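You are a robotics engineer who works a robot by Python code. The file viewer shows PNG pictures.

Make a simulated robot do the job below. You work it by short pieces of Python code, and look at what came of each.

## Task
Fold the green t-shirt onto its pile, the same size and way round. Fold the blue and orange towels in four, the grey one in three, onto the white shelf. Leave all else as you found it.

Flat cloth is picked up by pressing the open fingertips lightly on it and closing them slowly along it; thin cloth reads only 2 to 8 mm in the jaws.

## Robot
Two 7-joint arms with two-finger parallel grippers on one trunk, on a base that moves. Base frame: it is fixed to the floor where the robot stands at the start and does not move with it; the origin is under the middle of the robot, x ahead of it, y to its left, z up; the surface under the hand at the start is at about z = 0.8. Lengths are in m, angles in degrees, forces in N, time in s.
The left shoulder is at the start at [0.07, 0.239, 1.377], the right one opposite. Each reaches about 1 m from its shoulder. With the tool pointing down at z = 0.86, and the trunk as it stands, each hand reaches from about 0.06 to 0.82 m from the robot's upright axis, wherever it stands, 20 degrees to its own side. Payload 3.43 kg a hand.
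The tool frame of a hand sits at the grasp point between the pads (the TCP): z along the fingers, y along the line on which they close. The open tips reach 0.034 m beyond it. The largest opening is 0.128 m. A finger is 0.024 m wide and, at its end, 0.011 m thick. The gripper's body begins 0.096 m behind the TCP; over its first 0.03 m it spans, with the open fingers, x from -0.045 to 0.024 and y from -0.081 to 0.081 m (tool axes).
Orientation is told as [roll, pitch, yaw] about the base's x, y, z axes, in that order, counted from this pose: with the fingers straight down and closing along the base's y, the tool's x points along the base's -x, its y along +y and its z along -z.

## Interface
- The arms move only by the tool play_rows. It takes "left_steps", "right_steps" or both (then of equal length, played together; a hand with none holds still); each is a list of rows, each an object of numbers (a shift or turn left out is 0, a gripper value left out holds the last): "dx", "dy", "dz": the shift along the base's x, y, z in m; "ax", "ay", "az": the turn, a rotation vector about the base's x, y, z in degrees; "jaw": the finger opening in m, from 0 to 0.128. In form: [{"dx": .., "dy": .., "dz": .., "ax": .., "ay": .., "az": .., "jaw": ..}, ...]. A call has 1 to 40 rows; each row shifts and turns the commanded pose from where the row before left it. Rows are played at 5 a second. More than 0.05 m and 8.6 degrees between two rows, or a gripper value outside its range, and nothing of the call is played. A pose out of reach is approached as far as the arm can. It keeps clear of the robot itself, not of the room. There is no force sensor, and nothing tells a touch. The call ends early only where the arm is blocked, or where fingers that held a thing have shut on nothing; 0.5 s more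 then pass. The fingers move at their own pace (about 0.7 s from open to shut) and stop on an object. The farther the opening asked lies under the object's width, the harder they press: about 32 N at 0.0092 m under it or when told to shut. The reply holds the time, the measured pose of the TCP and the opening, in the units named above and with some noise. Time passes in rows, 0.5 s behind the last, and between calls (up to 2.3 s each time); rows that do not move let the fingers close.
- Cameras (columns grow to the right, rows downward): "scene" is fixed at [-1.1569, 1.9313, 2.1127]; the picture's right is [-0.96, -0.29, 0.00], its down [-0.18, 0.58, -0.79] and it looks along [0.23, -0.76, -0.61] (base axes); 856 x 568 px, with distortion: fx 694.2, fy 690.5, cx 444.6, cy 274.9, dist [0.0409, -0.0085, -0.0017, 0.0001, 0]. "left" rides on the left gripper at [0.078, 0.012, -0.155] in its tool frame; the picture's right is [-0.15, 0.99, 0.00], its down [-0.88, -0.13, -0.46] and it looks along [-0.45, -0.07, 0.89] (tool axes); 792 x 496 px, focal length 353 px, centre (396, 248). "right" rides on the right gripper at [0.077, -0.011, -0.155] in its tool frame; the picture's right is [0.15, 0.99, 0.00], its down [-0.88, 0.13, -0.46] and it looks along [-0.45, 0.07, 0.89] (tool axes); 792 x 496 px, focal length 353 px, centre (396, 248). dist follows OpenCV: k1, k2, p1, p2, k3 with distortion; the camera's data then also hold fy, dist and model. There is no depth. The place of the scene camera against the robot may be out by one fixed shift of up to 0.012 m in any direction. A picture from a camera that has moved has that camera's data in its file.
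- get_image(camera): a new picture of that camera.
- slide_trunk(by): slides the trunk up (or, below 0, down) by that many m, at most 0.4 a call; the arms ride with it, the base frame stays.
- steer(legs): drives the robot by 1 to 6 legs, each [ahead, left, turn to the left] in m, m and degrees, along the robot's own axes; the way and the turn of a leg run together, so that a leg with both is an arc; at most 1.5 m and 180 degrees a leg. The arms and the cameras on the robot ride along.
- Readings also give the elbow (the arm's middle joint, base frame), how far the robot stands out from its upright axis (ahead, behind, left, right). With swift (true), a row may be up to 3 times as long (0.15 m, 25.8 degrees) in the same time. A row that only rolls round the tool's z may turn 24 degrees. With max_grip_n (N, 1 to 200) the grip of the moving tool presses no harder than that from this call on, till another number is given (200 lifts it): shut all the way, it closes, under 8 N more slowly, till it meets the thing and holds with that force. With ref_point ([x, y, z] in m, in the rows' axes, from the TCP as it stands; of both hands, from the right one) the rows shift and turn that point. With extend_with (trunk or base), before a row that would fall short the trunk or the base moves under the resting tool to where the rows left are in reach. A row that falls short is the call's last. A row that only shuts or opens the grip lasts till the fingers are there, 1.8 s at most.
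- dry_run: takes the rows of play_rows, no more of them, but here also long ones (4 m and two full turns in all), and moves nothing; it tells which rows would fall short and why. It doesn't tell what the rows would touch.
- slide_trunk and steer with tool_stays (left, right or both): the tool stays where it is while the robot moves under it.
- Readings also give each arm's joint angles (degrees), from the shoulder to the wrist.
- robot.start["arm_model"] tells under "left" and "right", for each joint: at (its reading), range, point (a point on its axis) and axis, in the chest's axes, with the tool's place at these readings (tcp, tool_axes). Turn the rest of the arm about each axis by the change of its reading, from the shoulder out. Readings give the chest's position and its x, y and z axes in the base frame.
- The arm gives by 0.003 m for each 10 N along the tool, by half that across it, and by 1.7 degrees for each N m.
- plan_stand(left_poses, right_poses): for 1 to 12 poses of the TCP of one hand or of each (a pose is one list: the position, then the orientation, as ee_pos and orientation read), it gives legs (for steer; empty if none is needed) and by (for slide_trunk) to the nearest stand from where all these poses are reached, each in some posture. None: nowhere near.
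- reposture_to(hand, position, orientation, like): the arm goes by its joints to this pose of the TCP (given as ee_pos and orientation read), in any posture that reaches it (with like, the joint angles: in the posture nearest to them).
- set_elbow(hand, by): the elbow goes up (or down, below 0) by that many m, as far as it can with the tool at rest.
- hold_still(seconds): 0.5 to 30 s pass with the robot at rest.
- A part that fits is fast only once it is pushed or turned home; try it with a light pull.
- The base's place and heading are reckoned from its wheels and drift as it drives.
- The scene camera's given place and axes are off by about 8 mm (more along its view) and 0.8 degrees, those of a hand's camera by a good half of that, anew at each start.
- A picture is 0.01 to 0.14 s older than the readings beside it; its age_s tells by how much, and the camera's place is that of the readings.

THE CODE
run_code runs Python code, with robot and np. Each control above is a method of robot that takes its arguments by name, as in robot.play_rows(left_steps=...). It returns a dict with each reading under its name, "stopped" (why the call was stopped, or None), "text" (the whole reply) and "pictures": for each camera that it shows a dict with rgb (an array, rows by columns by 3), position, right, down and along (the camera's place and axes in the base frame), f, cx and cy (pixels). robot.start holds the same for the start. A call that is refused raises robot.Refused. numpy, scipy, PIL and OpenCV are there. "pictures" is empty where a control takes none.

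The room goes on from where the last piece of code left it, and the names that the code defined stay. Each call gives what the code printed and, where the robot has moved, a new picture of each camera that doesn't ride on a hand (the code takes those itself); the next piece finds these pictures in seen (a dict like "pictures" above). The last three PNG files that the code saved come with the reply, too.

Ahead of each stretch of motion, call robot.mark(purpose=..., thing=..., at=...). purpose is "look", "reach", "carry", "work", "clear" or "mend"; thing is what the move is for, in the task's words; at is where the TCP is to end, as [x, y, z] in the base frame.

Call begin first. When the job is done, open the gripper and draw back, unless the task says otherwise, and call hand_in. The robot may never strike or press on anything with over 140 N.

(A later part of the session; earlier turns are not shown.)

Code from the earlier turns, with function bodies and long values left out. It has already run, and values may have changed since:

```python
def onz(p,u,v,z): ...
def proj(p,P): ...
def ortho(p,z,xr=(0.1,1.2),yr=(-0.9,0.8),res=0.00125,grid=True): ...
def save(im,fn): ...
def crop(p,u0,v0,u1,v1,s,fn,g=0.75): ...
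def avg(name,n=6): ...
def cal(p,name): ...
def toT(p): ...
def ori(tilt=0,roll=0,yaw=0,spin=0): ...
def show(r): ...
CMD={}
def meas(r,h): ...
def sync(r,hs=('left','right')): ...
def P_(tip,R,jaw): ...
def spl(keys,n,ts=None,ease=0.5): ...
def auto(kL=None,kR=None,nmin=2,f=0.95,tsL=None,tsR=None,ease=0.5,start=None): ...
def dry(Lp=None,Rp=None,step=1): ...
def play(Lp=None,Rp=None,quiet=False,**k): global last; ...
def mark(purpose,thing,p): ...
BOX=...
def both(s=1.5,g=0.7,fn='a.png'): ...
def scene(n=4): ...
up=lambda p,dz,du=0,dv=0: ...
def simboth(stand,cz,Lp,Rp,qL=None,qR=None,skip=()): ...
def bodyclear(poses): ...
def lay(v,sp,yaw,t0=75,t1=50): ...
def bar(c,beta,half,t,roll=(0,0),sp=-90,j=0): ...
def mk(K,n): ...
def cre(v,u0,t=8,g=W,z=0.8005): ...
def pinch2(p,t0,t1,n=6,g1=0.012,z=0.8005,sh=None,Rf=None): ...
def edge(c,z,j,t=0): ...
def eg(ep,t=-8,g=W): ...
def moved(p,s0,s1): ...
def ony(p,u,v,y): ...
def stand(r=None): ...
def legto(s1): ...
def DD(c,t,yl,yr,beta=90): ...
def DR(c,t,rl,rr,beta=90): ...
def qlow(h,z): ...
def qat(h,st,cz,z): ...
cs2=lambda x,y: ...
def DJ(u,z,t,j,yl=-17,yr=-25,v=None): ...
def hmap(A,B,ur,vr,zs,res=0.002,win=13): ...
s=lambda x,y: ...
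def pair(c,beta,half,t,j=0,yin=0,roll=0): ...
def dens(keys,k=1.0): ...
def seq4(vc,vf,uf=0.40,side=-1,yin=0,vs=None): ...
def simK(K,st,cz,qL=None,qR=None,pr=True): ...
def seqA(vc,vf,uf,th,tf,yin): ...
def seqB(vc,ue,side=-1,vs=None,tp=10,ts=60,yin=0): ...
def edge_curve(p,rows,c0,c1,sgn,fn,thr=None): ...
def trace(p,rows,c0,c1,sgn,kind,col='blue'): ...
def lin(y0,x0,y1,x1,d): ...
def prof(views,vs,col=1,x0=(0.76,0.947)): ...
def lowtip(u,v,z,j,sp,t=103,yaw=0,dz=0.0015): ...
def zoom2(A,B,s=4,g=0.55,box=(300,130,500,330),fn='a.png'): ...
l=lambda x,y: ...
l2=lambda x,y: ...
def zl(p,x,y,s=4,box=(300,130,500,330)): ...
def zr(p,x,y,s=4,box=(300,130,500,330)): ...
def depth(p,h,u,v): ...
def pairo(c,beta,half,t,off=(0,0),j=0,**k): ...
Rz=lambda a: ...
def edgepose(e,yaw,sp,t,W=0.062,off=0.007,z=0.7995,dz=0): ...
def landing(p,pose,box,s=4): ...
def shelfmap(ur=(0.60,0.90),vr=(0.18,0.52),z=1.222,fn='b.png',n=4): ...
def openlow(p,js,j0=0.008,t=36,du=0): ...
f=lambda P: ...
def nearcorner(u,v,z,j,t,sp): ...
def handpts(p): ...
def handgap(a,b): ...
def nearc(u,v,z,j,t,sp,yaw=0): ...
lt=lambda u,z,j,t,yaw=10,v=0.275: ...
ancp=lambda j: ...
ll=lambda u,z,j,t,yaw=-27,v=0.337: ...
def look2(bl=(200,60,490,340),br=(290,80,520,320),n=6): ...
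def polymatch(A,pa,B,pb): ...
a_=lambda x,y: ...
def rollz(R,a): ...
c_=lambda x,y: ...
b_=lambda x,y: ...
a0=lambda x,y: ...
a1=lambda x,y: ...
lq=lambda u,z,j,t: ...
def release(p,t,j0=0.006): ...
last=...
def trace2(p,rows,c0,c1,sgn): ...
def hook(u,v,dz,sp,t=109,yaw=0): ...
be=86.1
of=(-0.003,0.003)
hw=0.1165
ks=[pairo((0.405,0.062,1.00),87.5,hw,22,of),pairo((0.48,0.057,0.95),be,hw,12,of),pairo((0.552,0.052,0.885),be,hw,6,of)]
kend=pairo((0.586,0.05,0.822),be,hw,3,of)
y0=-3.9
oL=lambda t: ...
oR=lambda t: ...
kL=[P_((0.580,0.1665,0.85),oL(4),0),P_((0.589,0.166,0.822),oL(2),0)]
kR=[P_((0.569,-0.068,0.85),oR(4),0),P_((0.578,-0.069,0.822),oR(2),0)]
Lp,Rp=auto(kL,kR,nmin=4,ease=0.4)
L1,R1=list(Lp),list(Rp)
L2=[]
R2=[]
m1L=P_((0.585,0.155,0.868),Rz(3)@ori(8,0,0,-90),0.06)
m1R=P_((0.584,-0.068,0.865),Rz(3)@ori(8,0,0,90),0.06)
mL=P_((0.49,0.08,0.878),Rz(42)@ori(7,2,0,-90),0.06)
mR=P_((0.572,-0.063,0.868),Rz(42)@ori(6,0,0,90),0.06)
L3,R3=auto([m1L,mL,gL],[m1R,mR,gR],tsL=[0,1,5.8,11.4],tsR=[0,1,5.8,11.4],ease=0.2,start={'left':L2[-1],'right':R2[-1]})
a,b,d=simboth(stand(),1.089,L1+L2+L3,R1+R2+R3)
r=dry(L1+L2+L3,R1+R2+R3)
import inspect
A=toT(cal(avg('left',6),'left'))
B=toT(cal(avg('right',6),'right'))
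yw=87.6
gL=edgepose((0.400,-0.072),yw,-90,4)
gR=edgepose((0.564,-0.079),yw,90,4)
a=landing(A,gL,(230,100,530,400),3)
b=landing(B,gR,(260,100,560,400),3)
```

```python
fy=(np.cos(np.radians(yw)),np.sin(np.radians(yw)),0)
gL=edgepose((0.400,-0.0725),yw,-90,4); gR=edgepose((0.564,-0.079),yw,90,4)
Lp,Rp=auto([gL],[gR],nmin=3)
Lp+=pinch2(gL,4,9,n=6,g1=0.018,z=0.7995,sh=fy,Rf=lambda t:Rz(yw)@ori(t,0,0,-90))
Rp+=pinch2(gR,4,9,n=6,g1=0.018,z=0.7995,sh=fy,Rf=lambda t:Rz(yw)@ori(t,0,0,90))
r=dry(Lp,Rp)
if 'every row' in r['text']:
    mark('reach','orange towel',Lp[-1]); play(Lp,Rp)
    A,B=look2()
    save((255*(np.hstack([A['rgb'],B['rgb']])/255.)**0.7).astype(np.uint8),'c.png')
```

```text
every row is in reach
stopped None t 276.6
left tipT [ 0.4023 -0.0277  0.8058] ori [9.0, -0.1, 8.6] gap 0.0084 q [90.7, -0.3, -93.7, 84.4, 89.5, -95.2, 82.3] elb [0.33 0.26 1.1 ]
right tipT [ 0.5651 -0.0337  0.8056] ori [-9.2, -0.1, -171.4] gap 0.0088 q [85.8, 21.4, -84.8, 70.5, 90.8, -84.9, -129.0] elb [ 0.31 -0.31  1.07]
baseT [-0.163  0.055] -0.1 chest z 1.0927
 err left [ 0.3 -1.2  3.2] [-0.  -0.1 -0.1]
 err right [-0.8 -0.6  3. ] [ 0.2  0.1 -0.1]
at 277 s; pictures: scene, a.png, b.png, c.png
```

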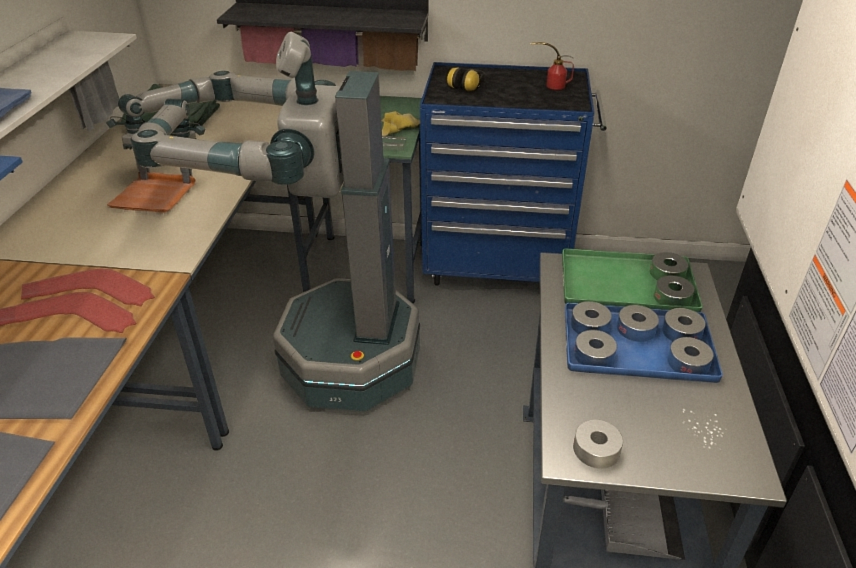

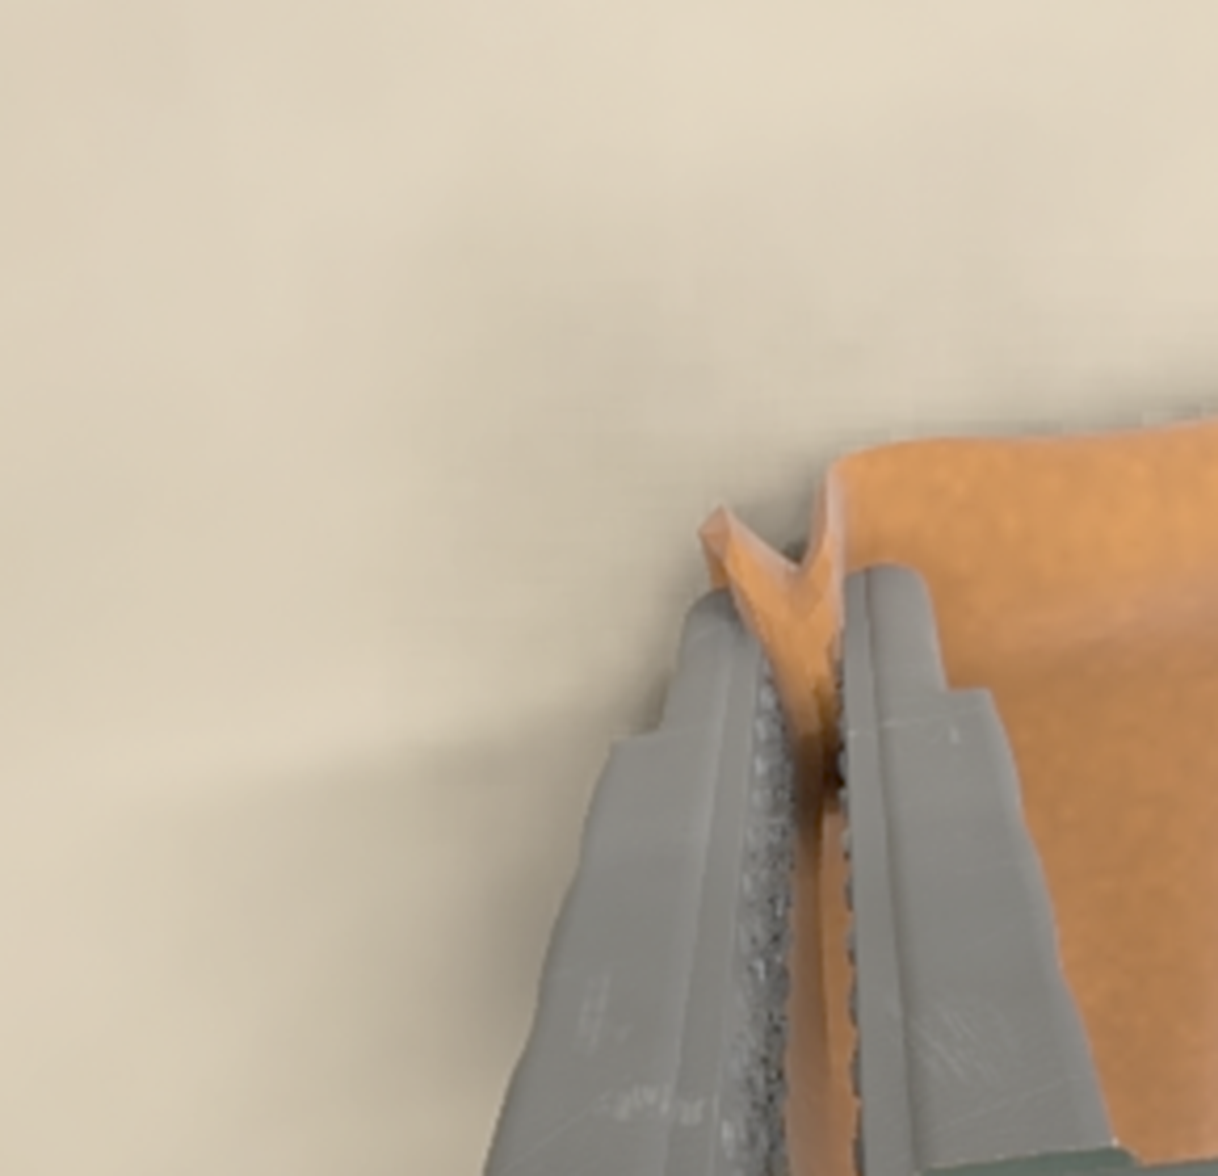

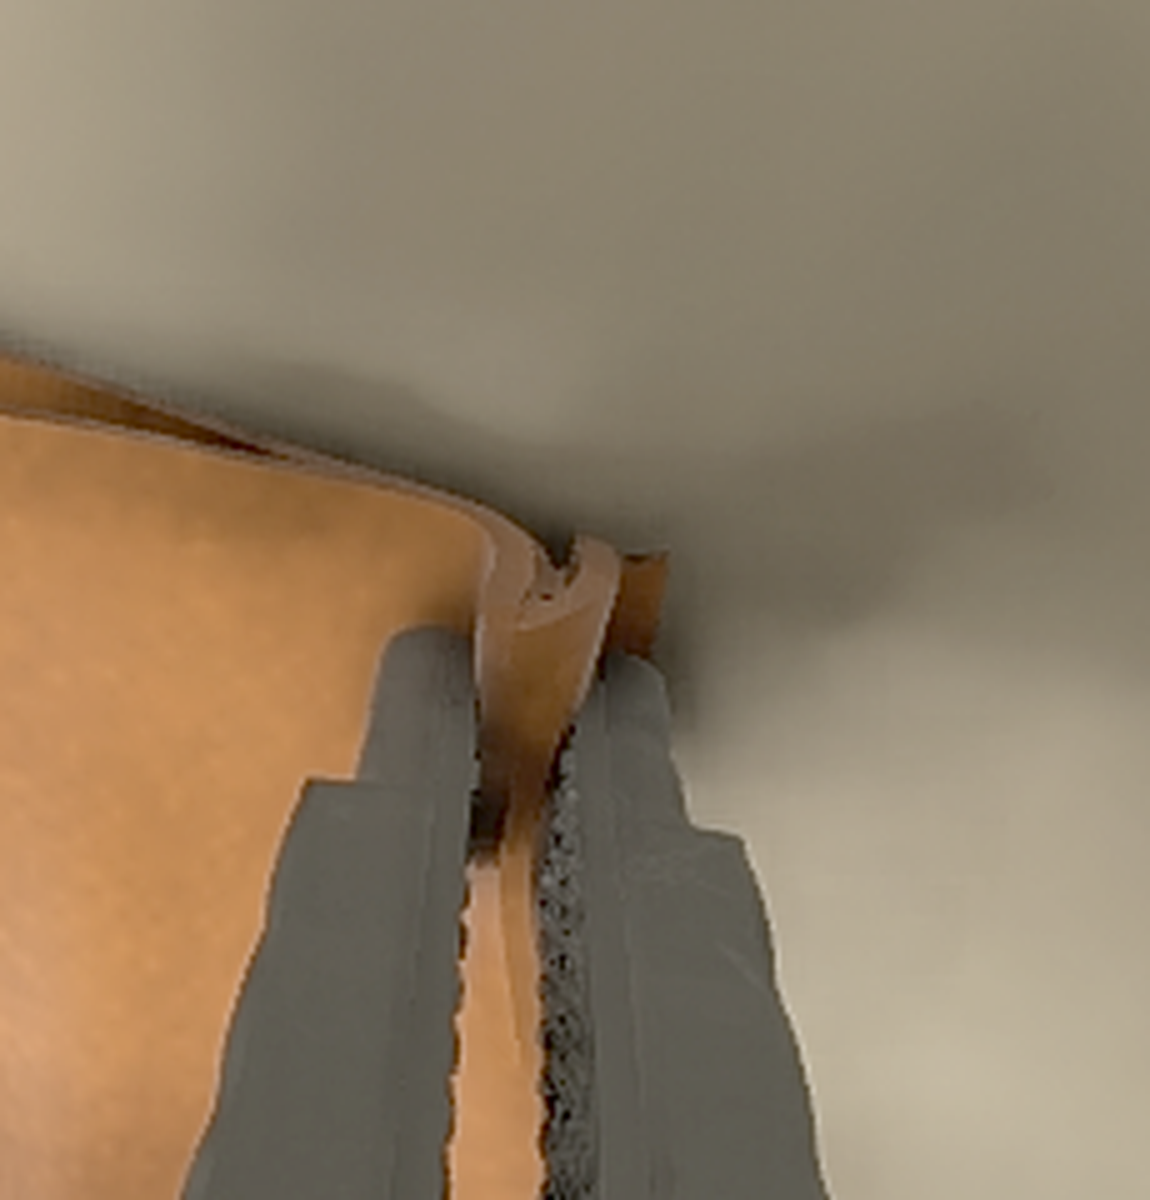

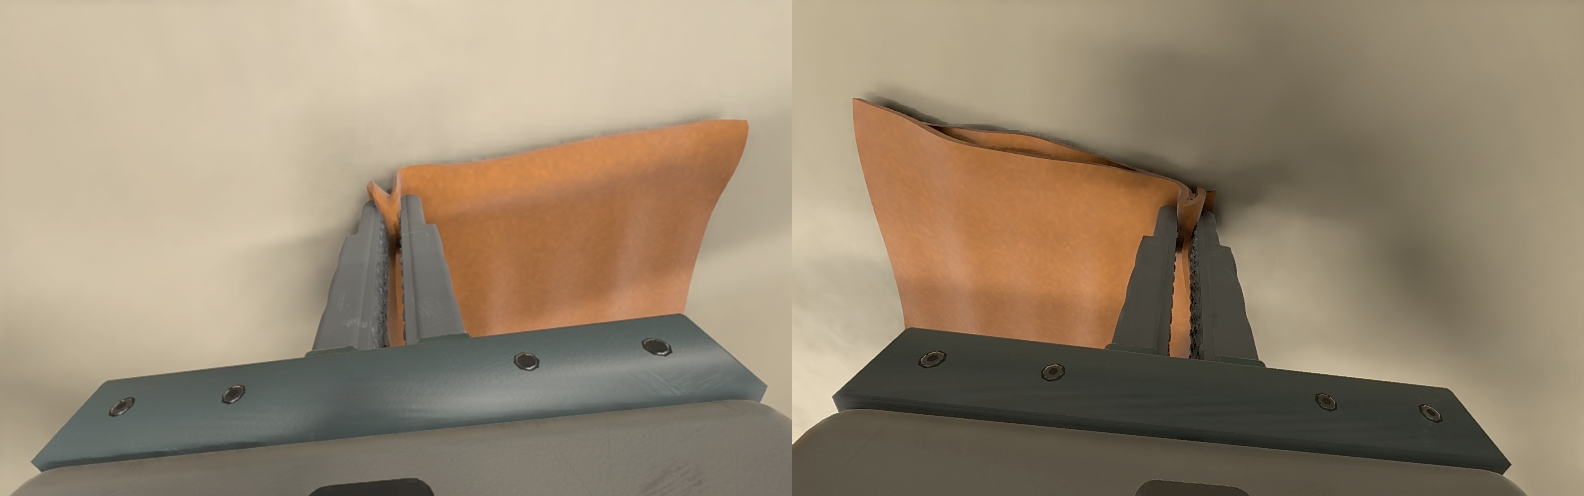

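```python
save(np.hstack([ortho(A,0.806,(0.33,0.66),(-0.12,0.24),0.0005),ortho(B,0.806,(0.33,0.66),(-0.12,0.24),0.0005)]),'a.png')
hs=np.linalg.norm(CMD['left'][0]-CMD['right'][0])/2+0.001; print(hs)
vs=0.062
K=[pair((0.482,-0.015,0.90),170,hs,12),pair((0.49,0.015,1.01),140,hs,22),pair((0.53,0.048,1.08),108,hs,38),pair((0.59,vs,1.105),90,hs,52)]
ts=[0,2.5,6.5,10.5,13.5]
Lp,Rp=auto([k[0] for k in K],[k[1] for k in K],nmin=14,tsL=ts,tsR=ts)
print(len(Lp))
a,b,d=simboth(stand(),1.0927,Lp,Rp,skip=('table',)); print(a[:2],b[:2],d); print(a[3][-1].round(),b[3][-1].round())
r=dry(Lp,Rp)
```

```text
0.08306438021456083
19
((10, 6, 8), (0.108, 'body', 'white', 18)) ((25, 6, 4), (0.033, 'cam', 'white', 7)) 0.119
[114.  28. -95. 104.  61. -80. -10.] [105.  25. -83. 103.  56. -88. -14.]
every row is in reach
at 277 s; pictures: scene, a.png
```

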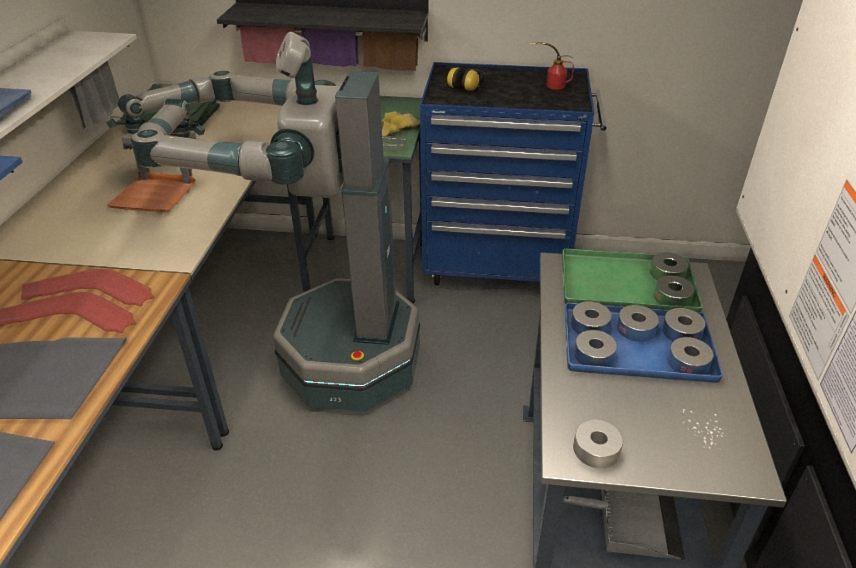

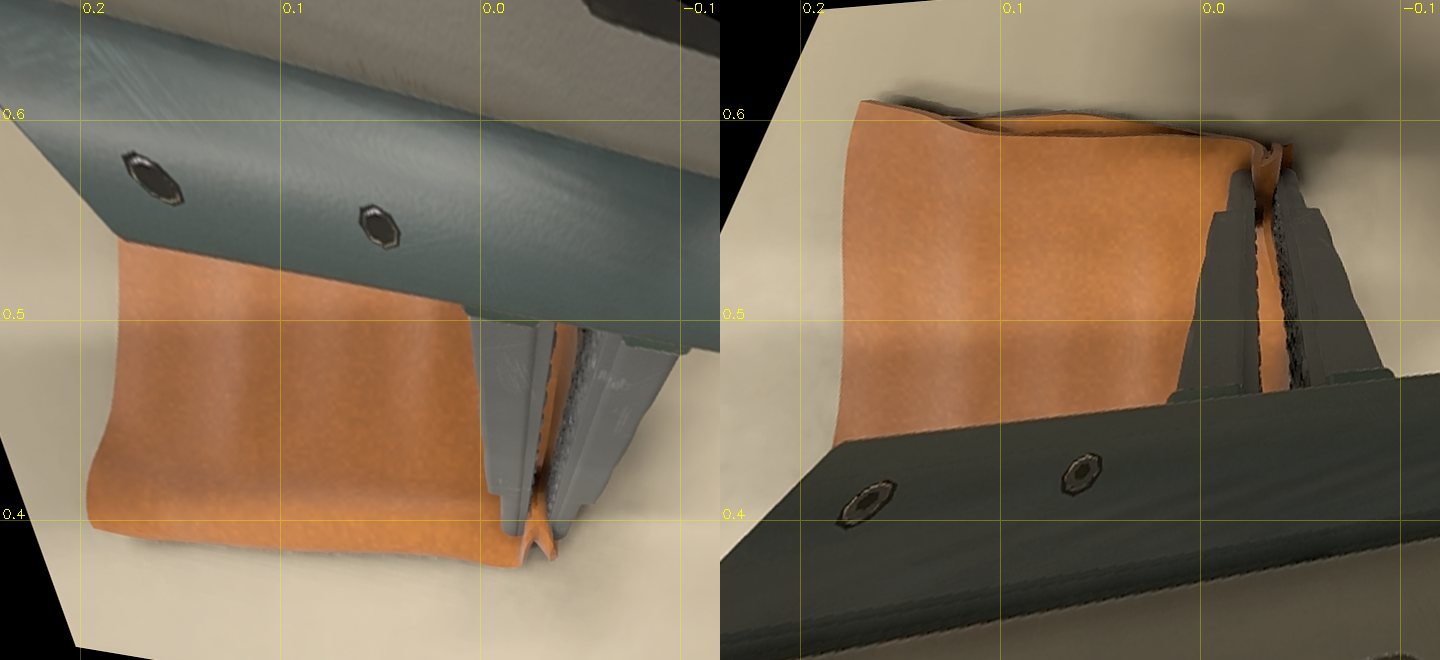

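```python
K=[pair((0.475,-0.015,0.90),170,hs,12),pair((0.482,0.015,1.01),140,hs,22),pair((0.527,0.048,1.08),108,hs,38),pair((0.59,vs,1.105),90,hs,52)]
Lp,Rp=auto([k[0] for k in K],[k[1] for k in K],nmin=19,tsL=ts,tsR=ts)
a,b,d=simboth(stand(),1.0927,Lp,Rp,skip=('table',)); print(a[:2],b[:2],d)
r=dry(Lp,Rp)
if 'every row' in r['text']:
    mark('carry','orange towel',up(Lp[-1],0.245)); play(Lp,Rp)
    if not last['stopped'] and last['left_finger_gap']>0.004 and last['right_finger_gap']>0.004:
        last=robot.slide_trunk(by=0.245); show(last); sync(last)
    A,B=shelfmap(vr=(-0.12,0.30))
```

```text
((10, 6, 9), (0.108, 'body', 'white', 18)) ((25, 6, 4), (0.039, 'cam', 'white', 6)) 0.12
every row is in reach
stopped None t 281.0
left tipT [0.5894 0.1442 1.1045] ori [51.6, 0.4, -79.2] gap 0.007 q [118.9, 26.7, -100.0, 104.3, 64.5, -76.4, -7.9] elb [0.26 0.46 1.28]
right tipT [ 0.5887 -0.0209  1.1046] ori [-51.9, 0.0, 101.3] gap 0.008 q [107.8, 26.4, -84.8, 104.3, 57.8, -87.1, -13.0] elb [ 0.28 -0.34  1.21]
baseT [-0.163  0.055] -0.1 chest z 1.0891
 err left [-0.6 -0.9 -0.5] [ 0.4  0.4 -0.3]
 err right [-1.3  0.2 -0.4] [-0.   0.1  0.2]
stopped None t 284.8
left tipT [0.5904 0.1447 1.3493] ori [51.6, 0.4, -79.2] gap 0.007 q [119.3, 26.7, -100.6, 104.4, 64.6, -76.0, -7.6] elb [0.25 0.46 1.52]
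right tipT [ 0.5894 -0.0205  1.3486] ori [-51.9, 0.0, 101.3] gap 0.008 q [108.3, 26.4, -85.6, 104.4, 58.1, -86.7, -12.6] elb [ 0.28 -0.34  1.46]
baseT [-0.163  0.055] -0.1 chest z 1.3341
at 285 s; pictures: scene, a.png, b.png
```

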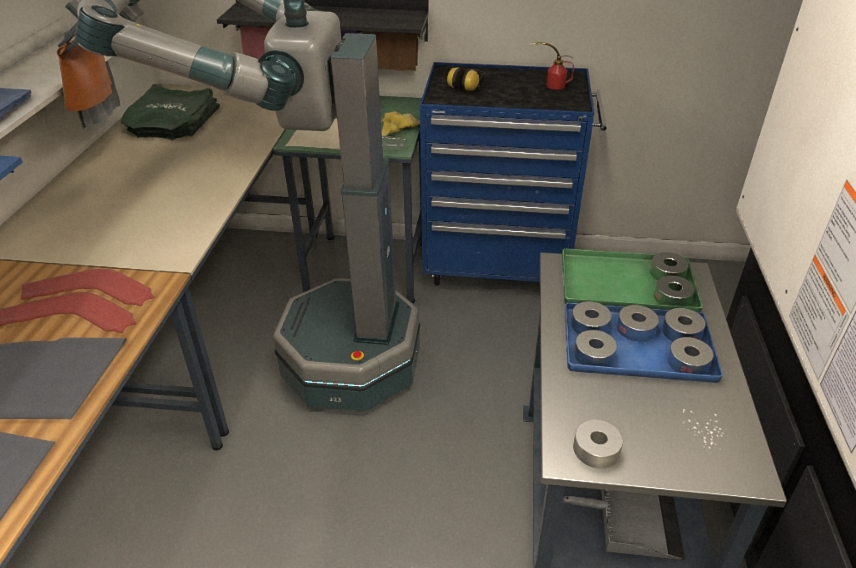

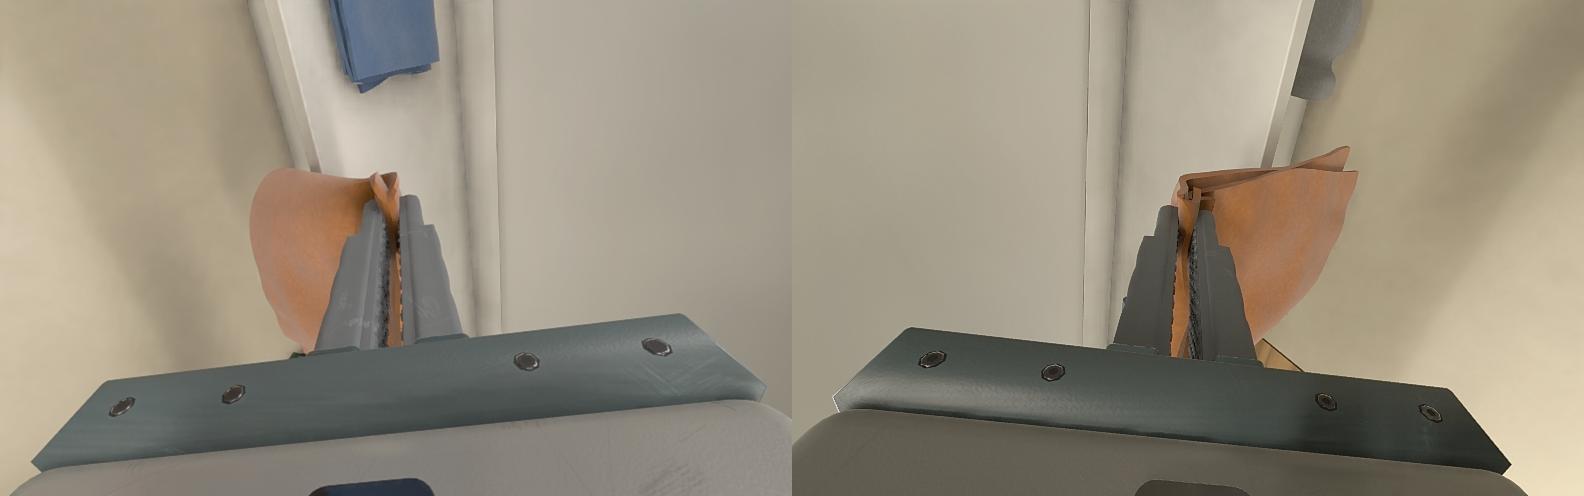

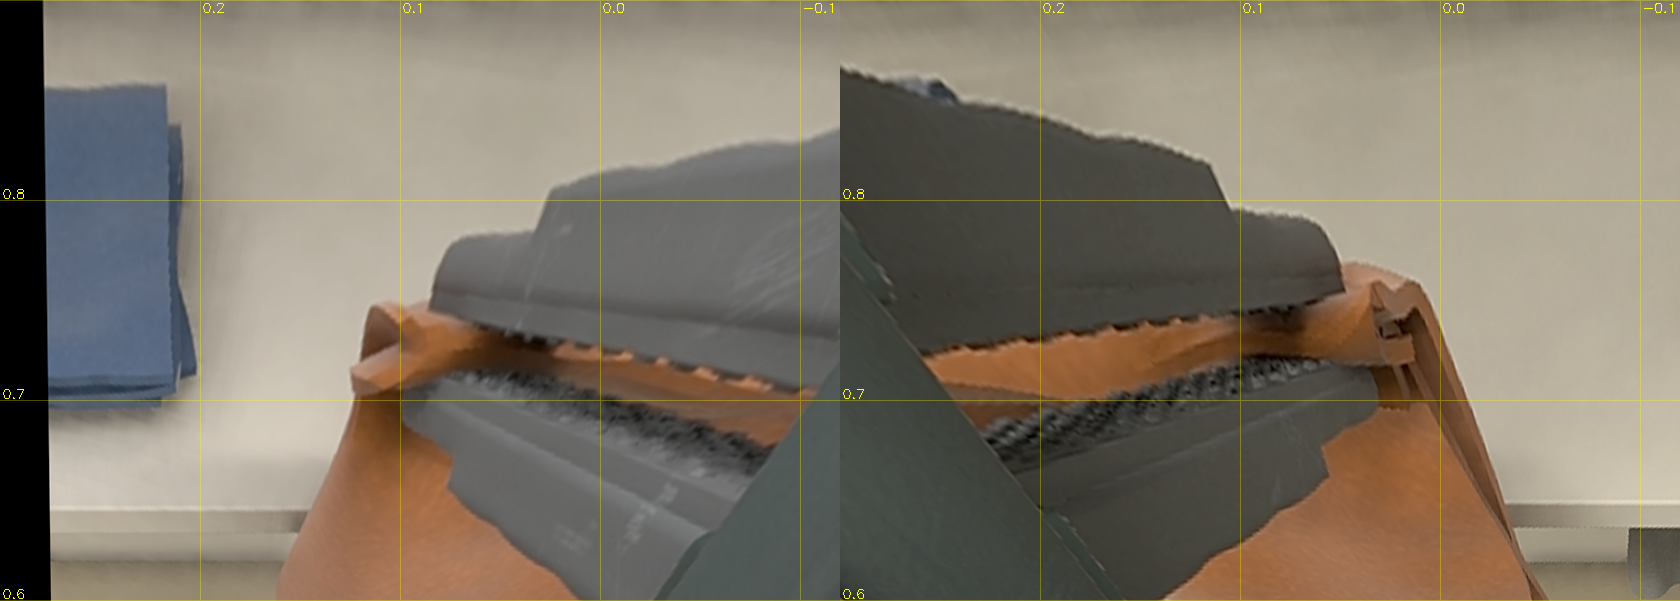

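```python
K=[pair((0.65,vs,1.315),90,hs,55),pair((0.735,vs,1.296),90,hs,58),pair((0.828,vs,1.31),90,hs,60)]
Lp,Rp=auto([k[0] for k in K],[k[1] for k in K],nmin=12)
a,b,d=simboth(stand(),1.334,Lp,Rp,skip=('table',)); print(a[:2],b[:2],d)
r=dry(Lp,Rp)
if 'every row' in r['text']:
    mark('carry','orange towel',Lp[-1]); play(Lp,Rp)
    A,B=shelfmap(vr=(-0.12,0.26))
```

```text
((28, 4, 11), (0.078, 'body', 'white', 8)) ((26, 4, 11), (0.078, 'body', 'white', 8)) 0.166
every row is in reach
stopped None t 288.1
left tipT [0.8279 0.1447 1.3108] ori [60.0, 0.0, -78.8] gap 0.007 q [104.8, 11.4, -102.4, 55.8, 57.4, -51.0, -28.5] elb [0.32 0.35 1.44]
right tipT [ 0.8272 -0.0203  1.3109] ori [-59.9, -0.2, 101.2] gap 0.0078 q [98.7, 11.0, -87.5, 55.1, 48.5, -57.0, -34.4] elb [ 0.33 -0.23  1.4 ]
baseT [-0.163  0.055] -0.1 chest z 1.3344
 err left [-0.1 -0.3  0.8] [ 0.  -0.   0.1]
 err right [-0.8  0.8  0.9] [0.2 0.1 0.1]
at 288 s; pictures: scene, a.png, b.png
```

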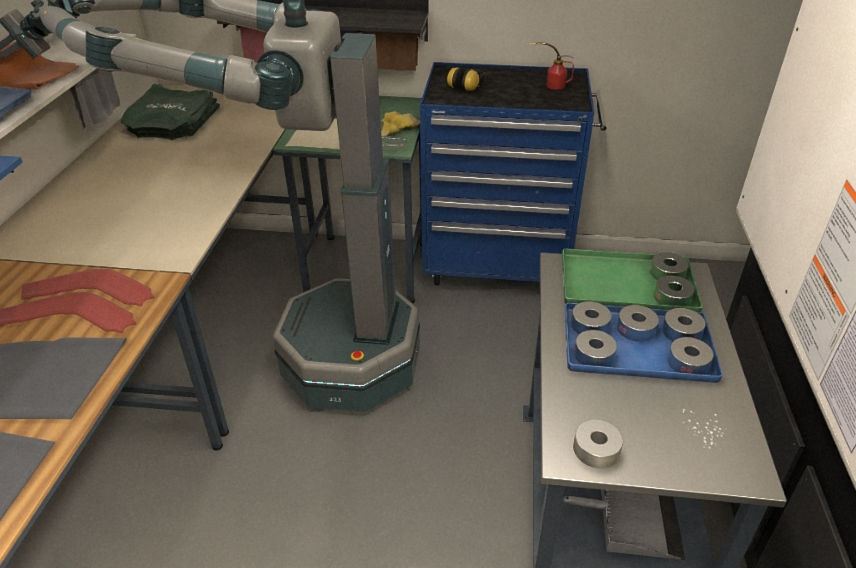

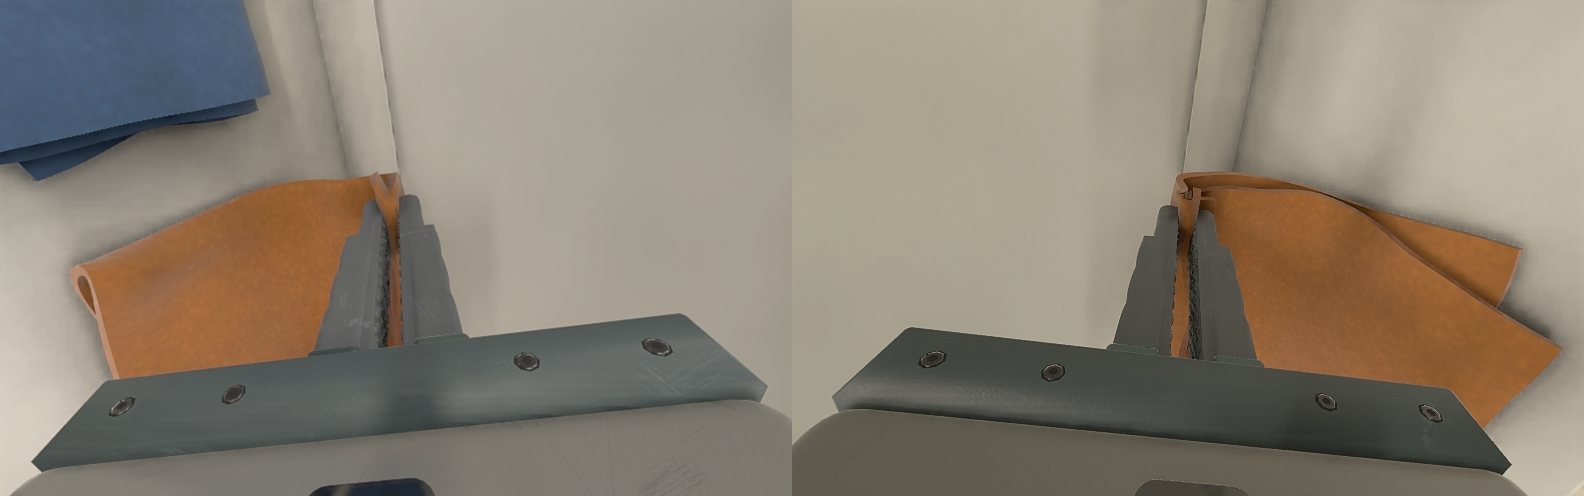

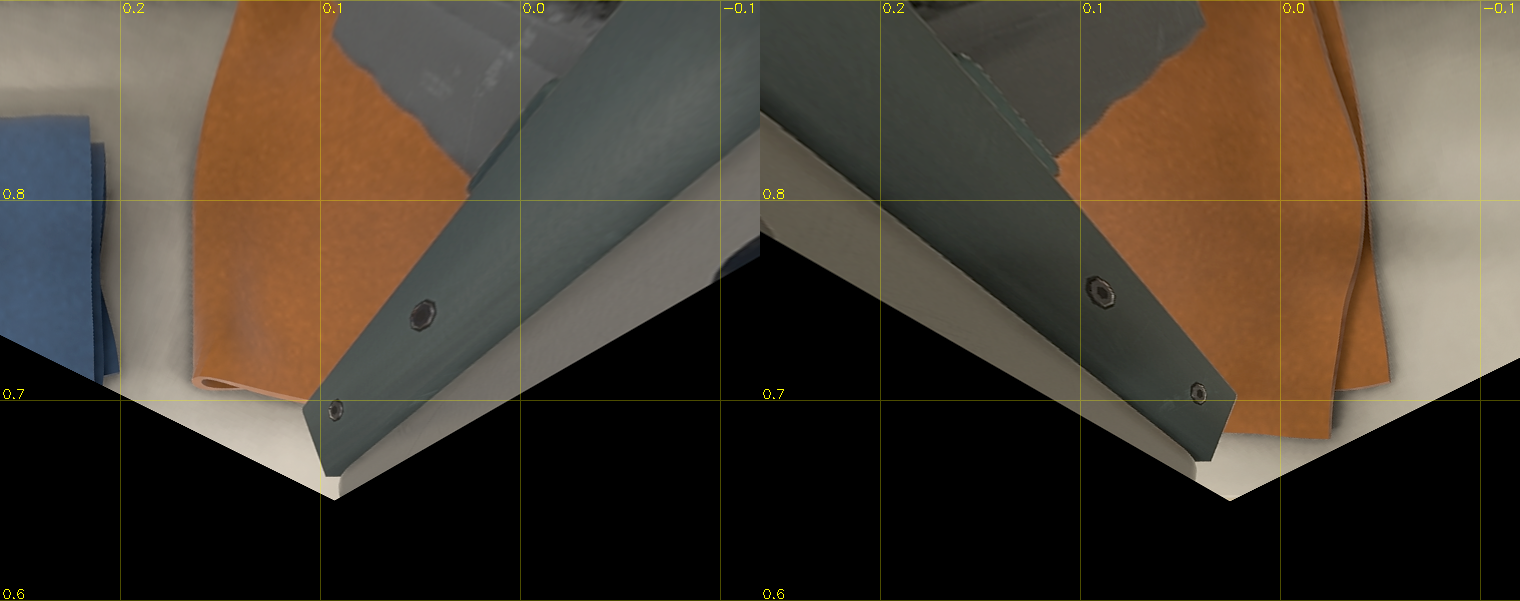

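```python
A=toT(cal(avg('left',10),'left')); B=toT(cal(avg('right',10),'right'))
crop(B,350,140,500,270,9,'a.png',0.55); crop(A,320,140,450,260,9,'b.png',0.55); crop(B,380,140,792,460,3.5,'c.png',0.6)
```

```text
at 288 s; pictures: a.png, b.png, c.png
```

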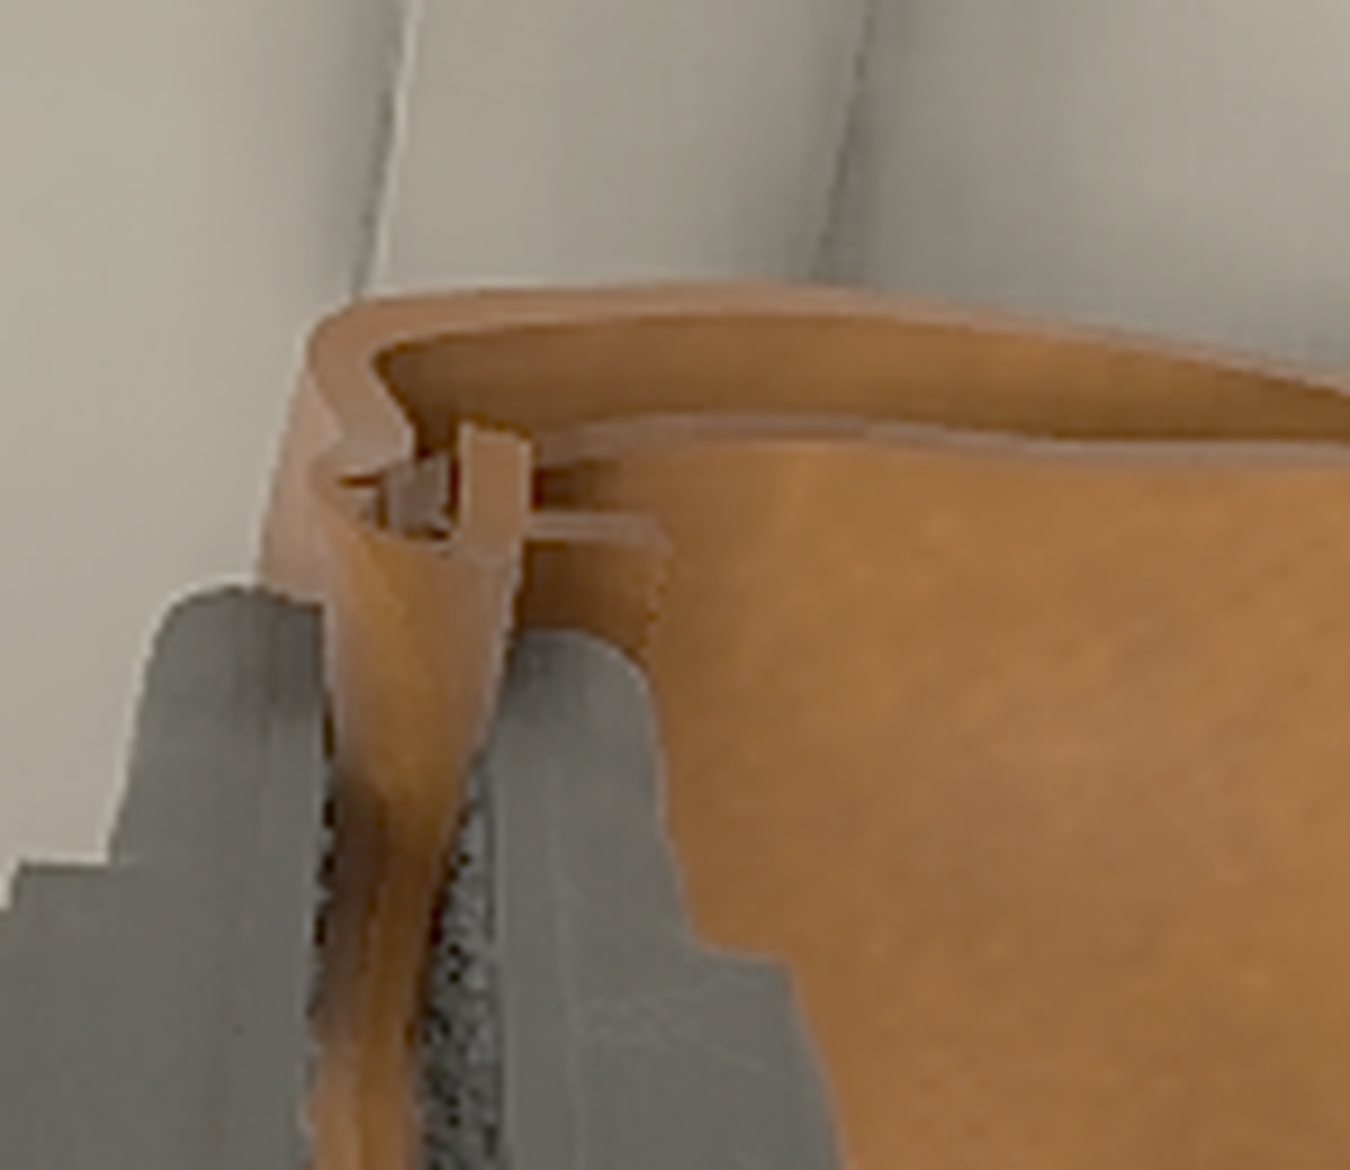

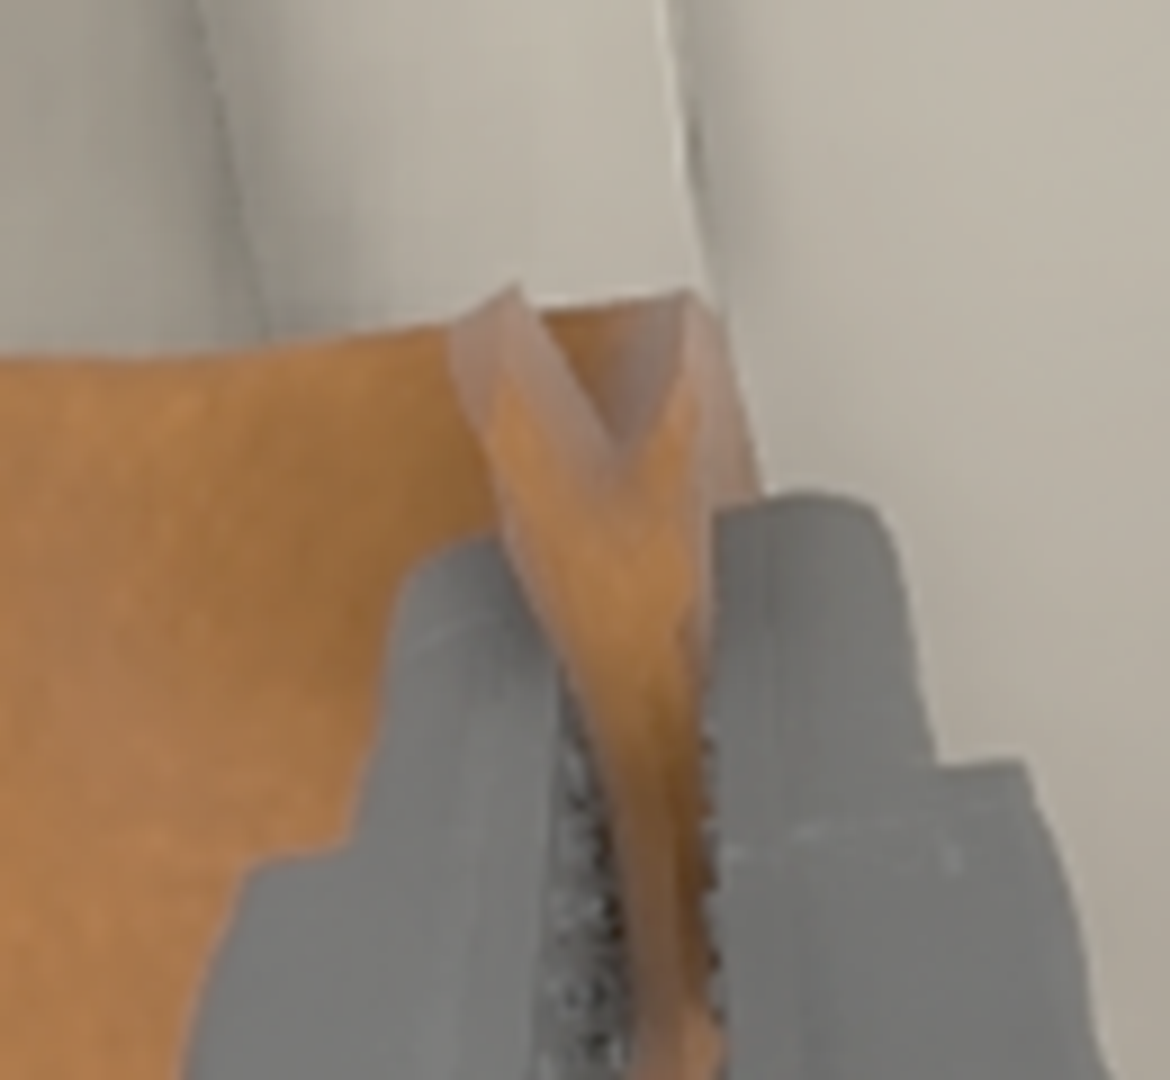

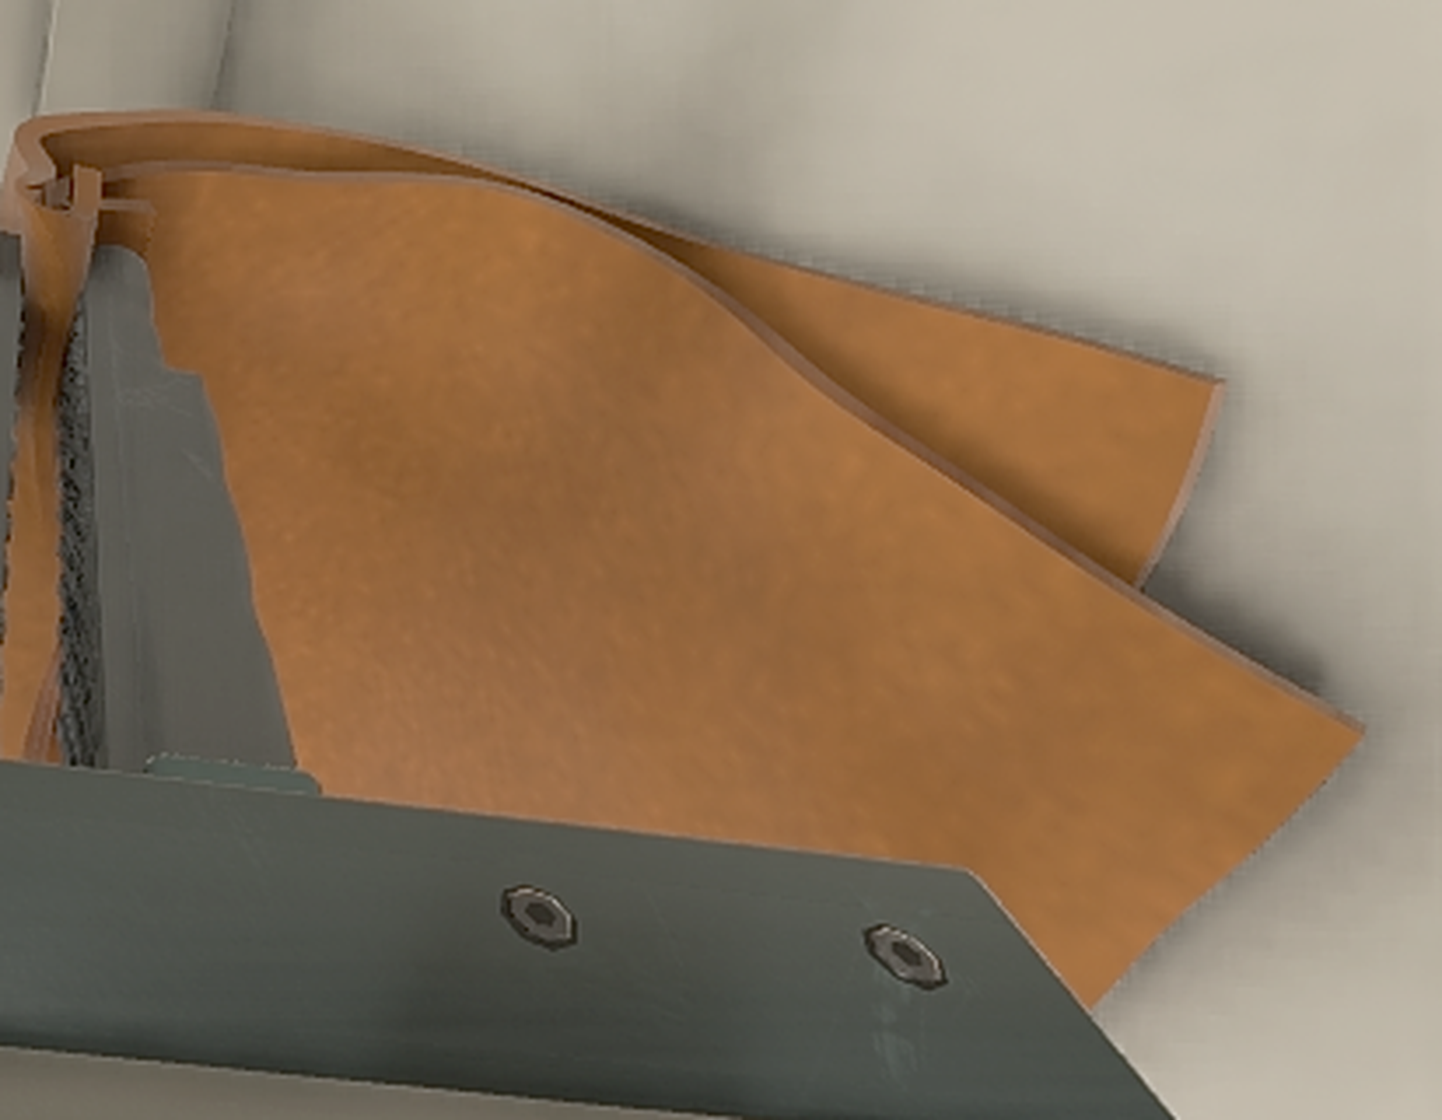

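```python
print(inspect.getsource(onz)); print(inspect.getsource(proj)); print(B.keys()); print(B['position'],A['position'])
tip,R,_=meas(last,'right'); 
t0=np.array([0.5894,-0.0205,1.3486]); R0=pair((0.59,vs,1.35),90,hs,52)[1][1]
M=R0@R.T
B0=dict(B); B0['position']=t0+M@(np.array(B['position'])-tip)
for k in ('right','down','along'): B0[k]=M@np.array(B[k])
for z in (1.13,1.14,1.15):
    print(z,[np.round(onz(B0,px,z),3) for px in ((556,147),(566,172))])
for z in (1.22,1.225,1.235):
    print(z,[np.round(onz(B,px,z),3) for px in ((729,249),(769,349))], np.round(onz(A,(73,270),z),3))
```

```text
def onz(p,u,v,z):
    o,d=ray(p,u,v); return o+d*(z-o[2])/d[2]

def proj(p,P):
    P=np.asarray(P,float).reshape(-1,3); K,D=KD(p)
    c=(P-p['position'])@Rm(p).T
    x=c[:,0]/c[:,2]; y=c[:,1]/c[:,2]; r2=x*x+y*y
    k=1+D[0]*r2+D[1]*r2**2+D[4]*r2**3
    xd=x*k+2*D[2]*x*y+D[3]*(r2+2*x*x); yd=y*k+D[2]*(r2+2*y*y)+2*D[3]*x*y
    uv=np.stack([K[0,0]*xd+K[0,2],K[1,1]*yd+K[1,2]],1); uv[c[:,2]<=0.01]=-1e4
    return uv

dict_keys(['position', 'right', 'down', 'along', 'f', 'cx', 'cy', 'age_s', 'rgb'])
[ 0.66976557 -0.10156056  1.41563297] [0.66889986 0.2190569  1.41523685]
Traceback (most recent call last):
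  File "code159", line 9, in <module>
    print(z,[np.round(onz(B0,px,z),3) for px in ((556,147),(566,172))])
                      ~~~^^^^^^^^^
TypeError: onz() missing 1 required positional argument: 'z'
at 288 s; pictures: none, as the robot has not moved
```

```python
for z in (1.13,1.14,1.15):
    print(z,[np.round(onz(B0,*px,z),3) for px in ((556,147),(566,172))])
for z in (1.22,1.225,1.235):
    print(z,[np.round(onz(B,*px,z),3) for px in ((729,249),(769,349))], np.round(onz(A,73,270,z),3))
```

```text
1.13 [array([ 0.622, -0.057,  1.13 ]), array([ 0.604, -0.037,  1.13 ])]
1.14 [array([ 0.617, -0.058,  1.14 ]), array([ 0.6  , -0.039,  1.14 ])]
1.15 [array([ 0.612, -0.059,  1.15 ]), array([ 0.595, -0.041,  1.15 ])]
1.22 [array([ 0.709, -0.054,  1.22 ]), array([ 0.681, -0.023,  1.22 ])] [0.709 0.162 1.22 ]
1.225 [array([ 0.708, -0.056,  1.225]), array([ 0.681, -0.025,  1.225])] [0.708 0.164 1.225]
1.235 [array([ 0.706, -0.058,  1.235]), array([ 0.68 , -0.029,  1.235])] [0.706 0.167 1.235]
at 288 s; pictures: none, as the robot has not moved
```

```python
def scan(u,z,cz,st=None,tl=range(10,80,5),half=None,v=None):
    out=[]
    for t in tl:
        P=pair((u,vs if v is None else v,z),90,half or hs,t)
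        a,b,d=simboth(st or stand(),cz,[P[0]],[P[1]],skip=('table',))
        out.append((t,min(a[0][0],b[0][0])))
    return out
for u,z in ((0.83,1.45),(0.77,1.40),(0.69,1.32),(0.76,1.25),(0.80,1.26)):
    print(u,z,scan(u,z,1.334))
```

```text
0.83 1.45 [(10, -24), (15, -23), (20, -22), (25, -21), (30, -19), (35, -18), (40, -16), (45, -15), (50, -13), (55, -17), (60, 5), (65, 16), (70, 24), (75, 29)]
0.77 1.4 [(10, -19), (15, -18), (20, -17), (25, -15), (30, -14), (35, -12), (40, -4), (45, 14), (50, 25), (55, 33), (60, 37), (65, 39), (70, 40), (75, 41)]
0.69 1.32 [(10, -13), (15, -11), (20, 7), (25, 21), (30, 29), (35, 32), (40, 34), (45, 36), (50, 38), (55, 39), (60, 40), (65, 40), (70, 40), (75, 40)]
0.76 1.25 [(10, -16), (15, -15), (20, -13), (25, -11), (30, 4), (35, 19), (40, 28), (45, 35), (50, 38), (55, 39), (60, 41), (65, 42), (70, 43), (75, 43)]
0.8 1.26 [(10, -18), (15, -17), (20, -16), (25, -14), (30, -13), (35, -11), (40, 6), (45, 18), (50, 27), (55, 33), (60, 37), (65, 38), (70, 39), (75, 40)]
at 288 s; pictures: none, as the robot has not moved
```

```python
K=[pair((0.822,vs,1.38),90,hs,59),pair((0.805,vs,1.45),90,hs,59)]
Lp,Rp=auto([k[0] for k in K],[k[1] for k in K],nmin=7)
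a,b,d=simboth(stand(),1.334,Lp,Rp,skip=('table',)); print(a[:2],b[:2],d)
r=dry(Lp,Rp)
if 'every row' in r['text']:
    mark('mend','orange towel',Lp[-1]); play(Lp,Rp)
    A,B=shelfmap(vr=(-0.12,0.26))
```

```text
((20, 4, 6), (0.1, 'body', 'white', 0)) ((18, 4, 6), (0.1, 'body', 'white', 0)) 0.166
every row is in reach
stopped None t 290.1
left tipT [0.8061 0.1449 1.45  ] ori [59.2, -0.2, -78.9] gap 0.007 q [114.3, 8.9, -98.0, 48.3, 69.9, -58.0, -42.1] elb [0.3  0.33 1.51]
right tipT [ 0.8053 -0.0202  1.4499] ori [-59.1, -0.3, 101.3] gap 0.0078 q [109.1, 8.0, -83.8, 47.5, 58.9, -63.8, -45.4] elb [ 0.31 -0.21  1.48]
baseT [-0.163  0.055] -0.1 chest z 1.3337
 err left [ 1.1 -0.2 -0. ] [-0.2 -0.2  0. ]
 err right [ 0.3  0.9 -0.1] [ 0.3 -0.1  0.2]
at 292 s; pictures: scene, a.png, b.png
```

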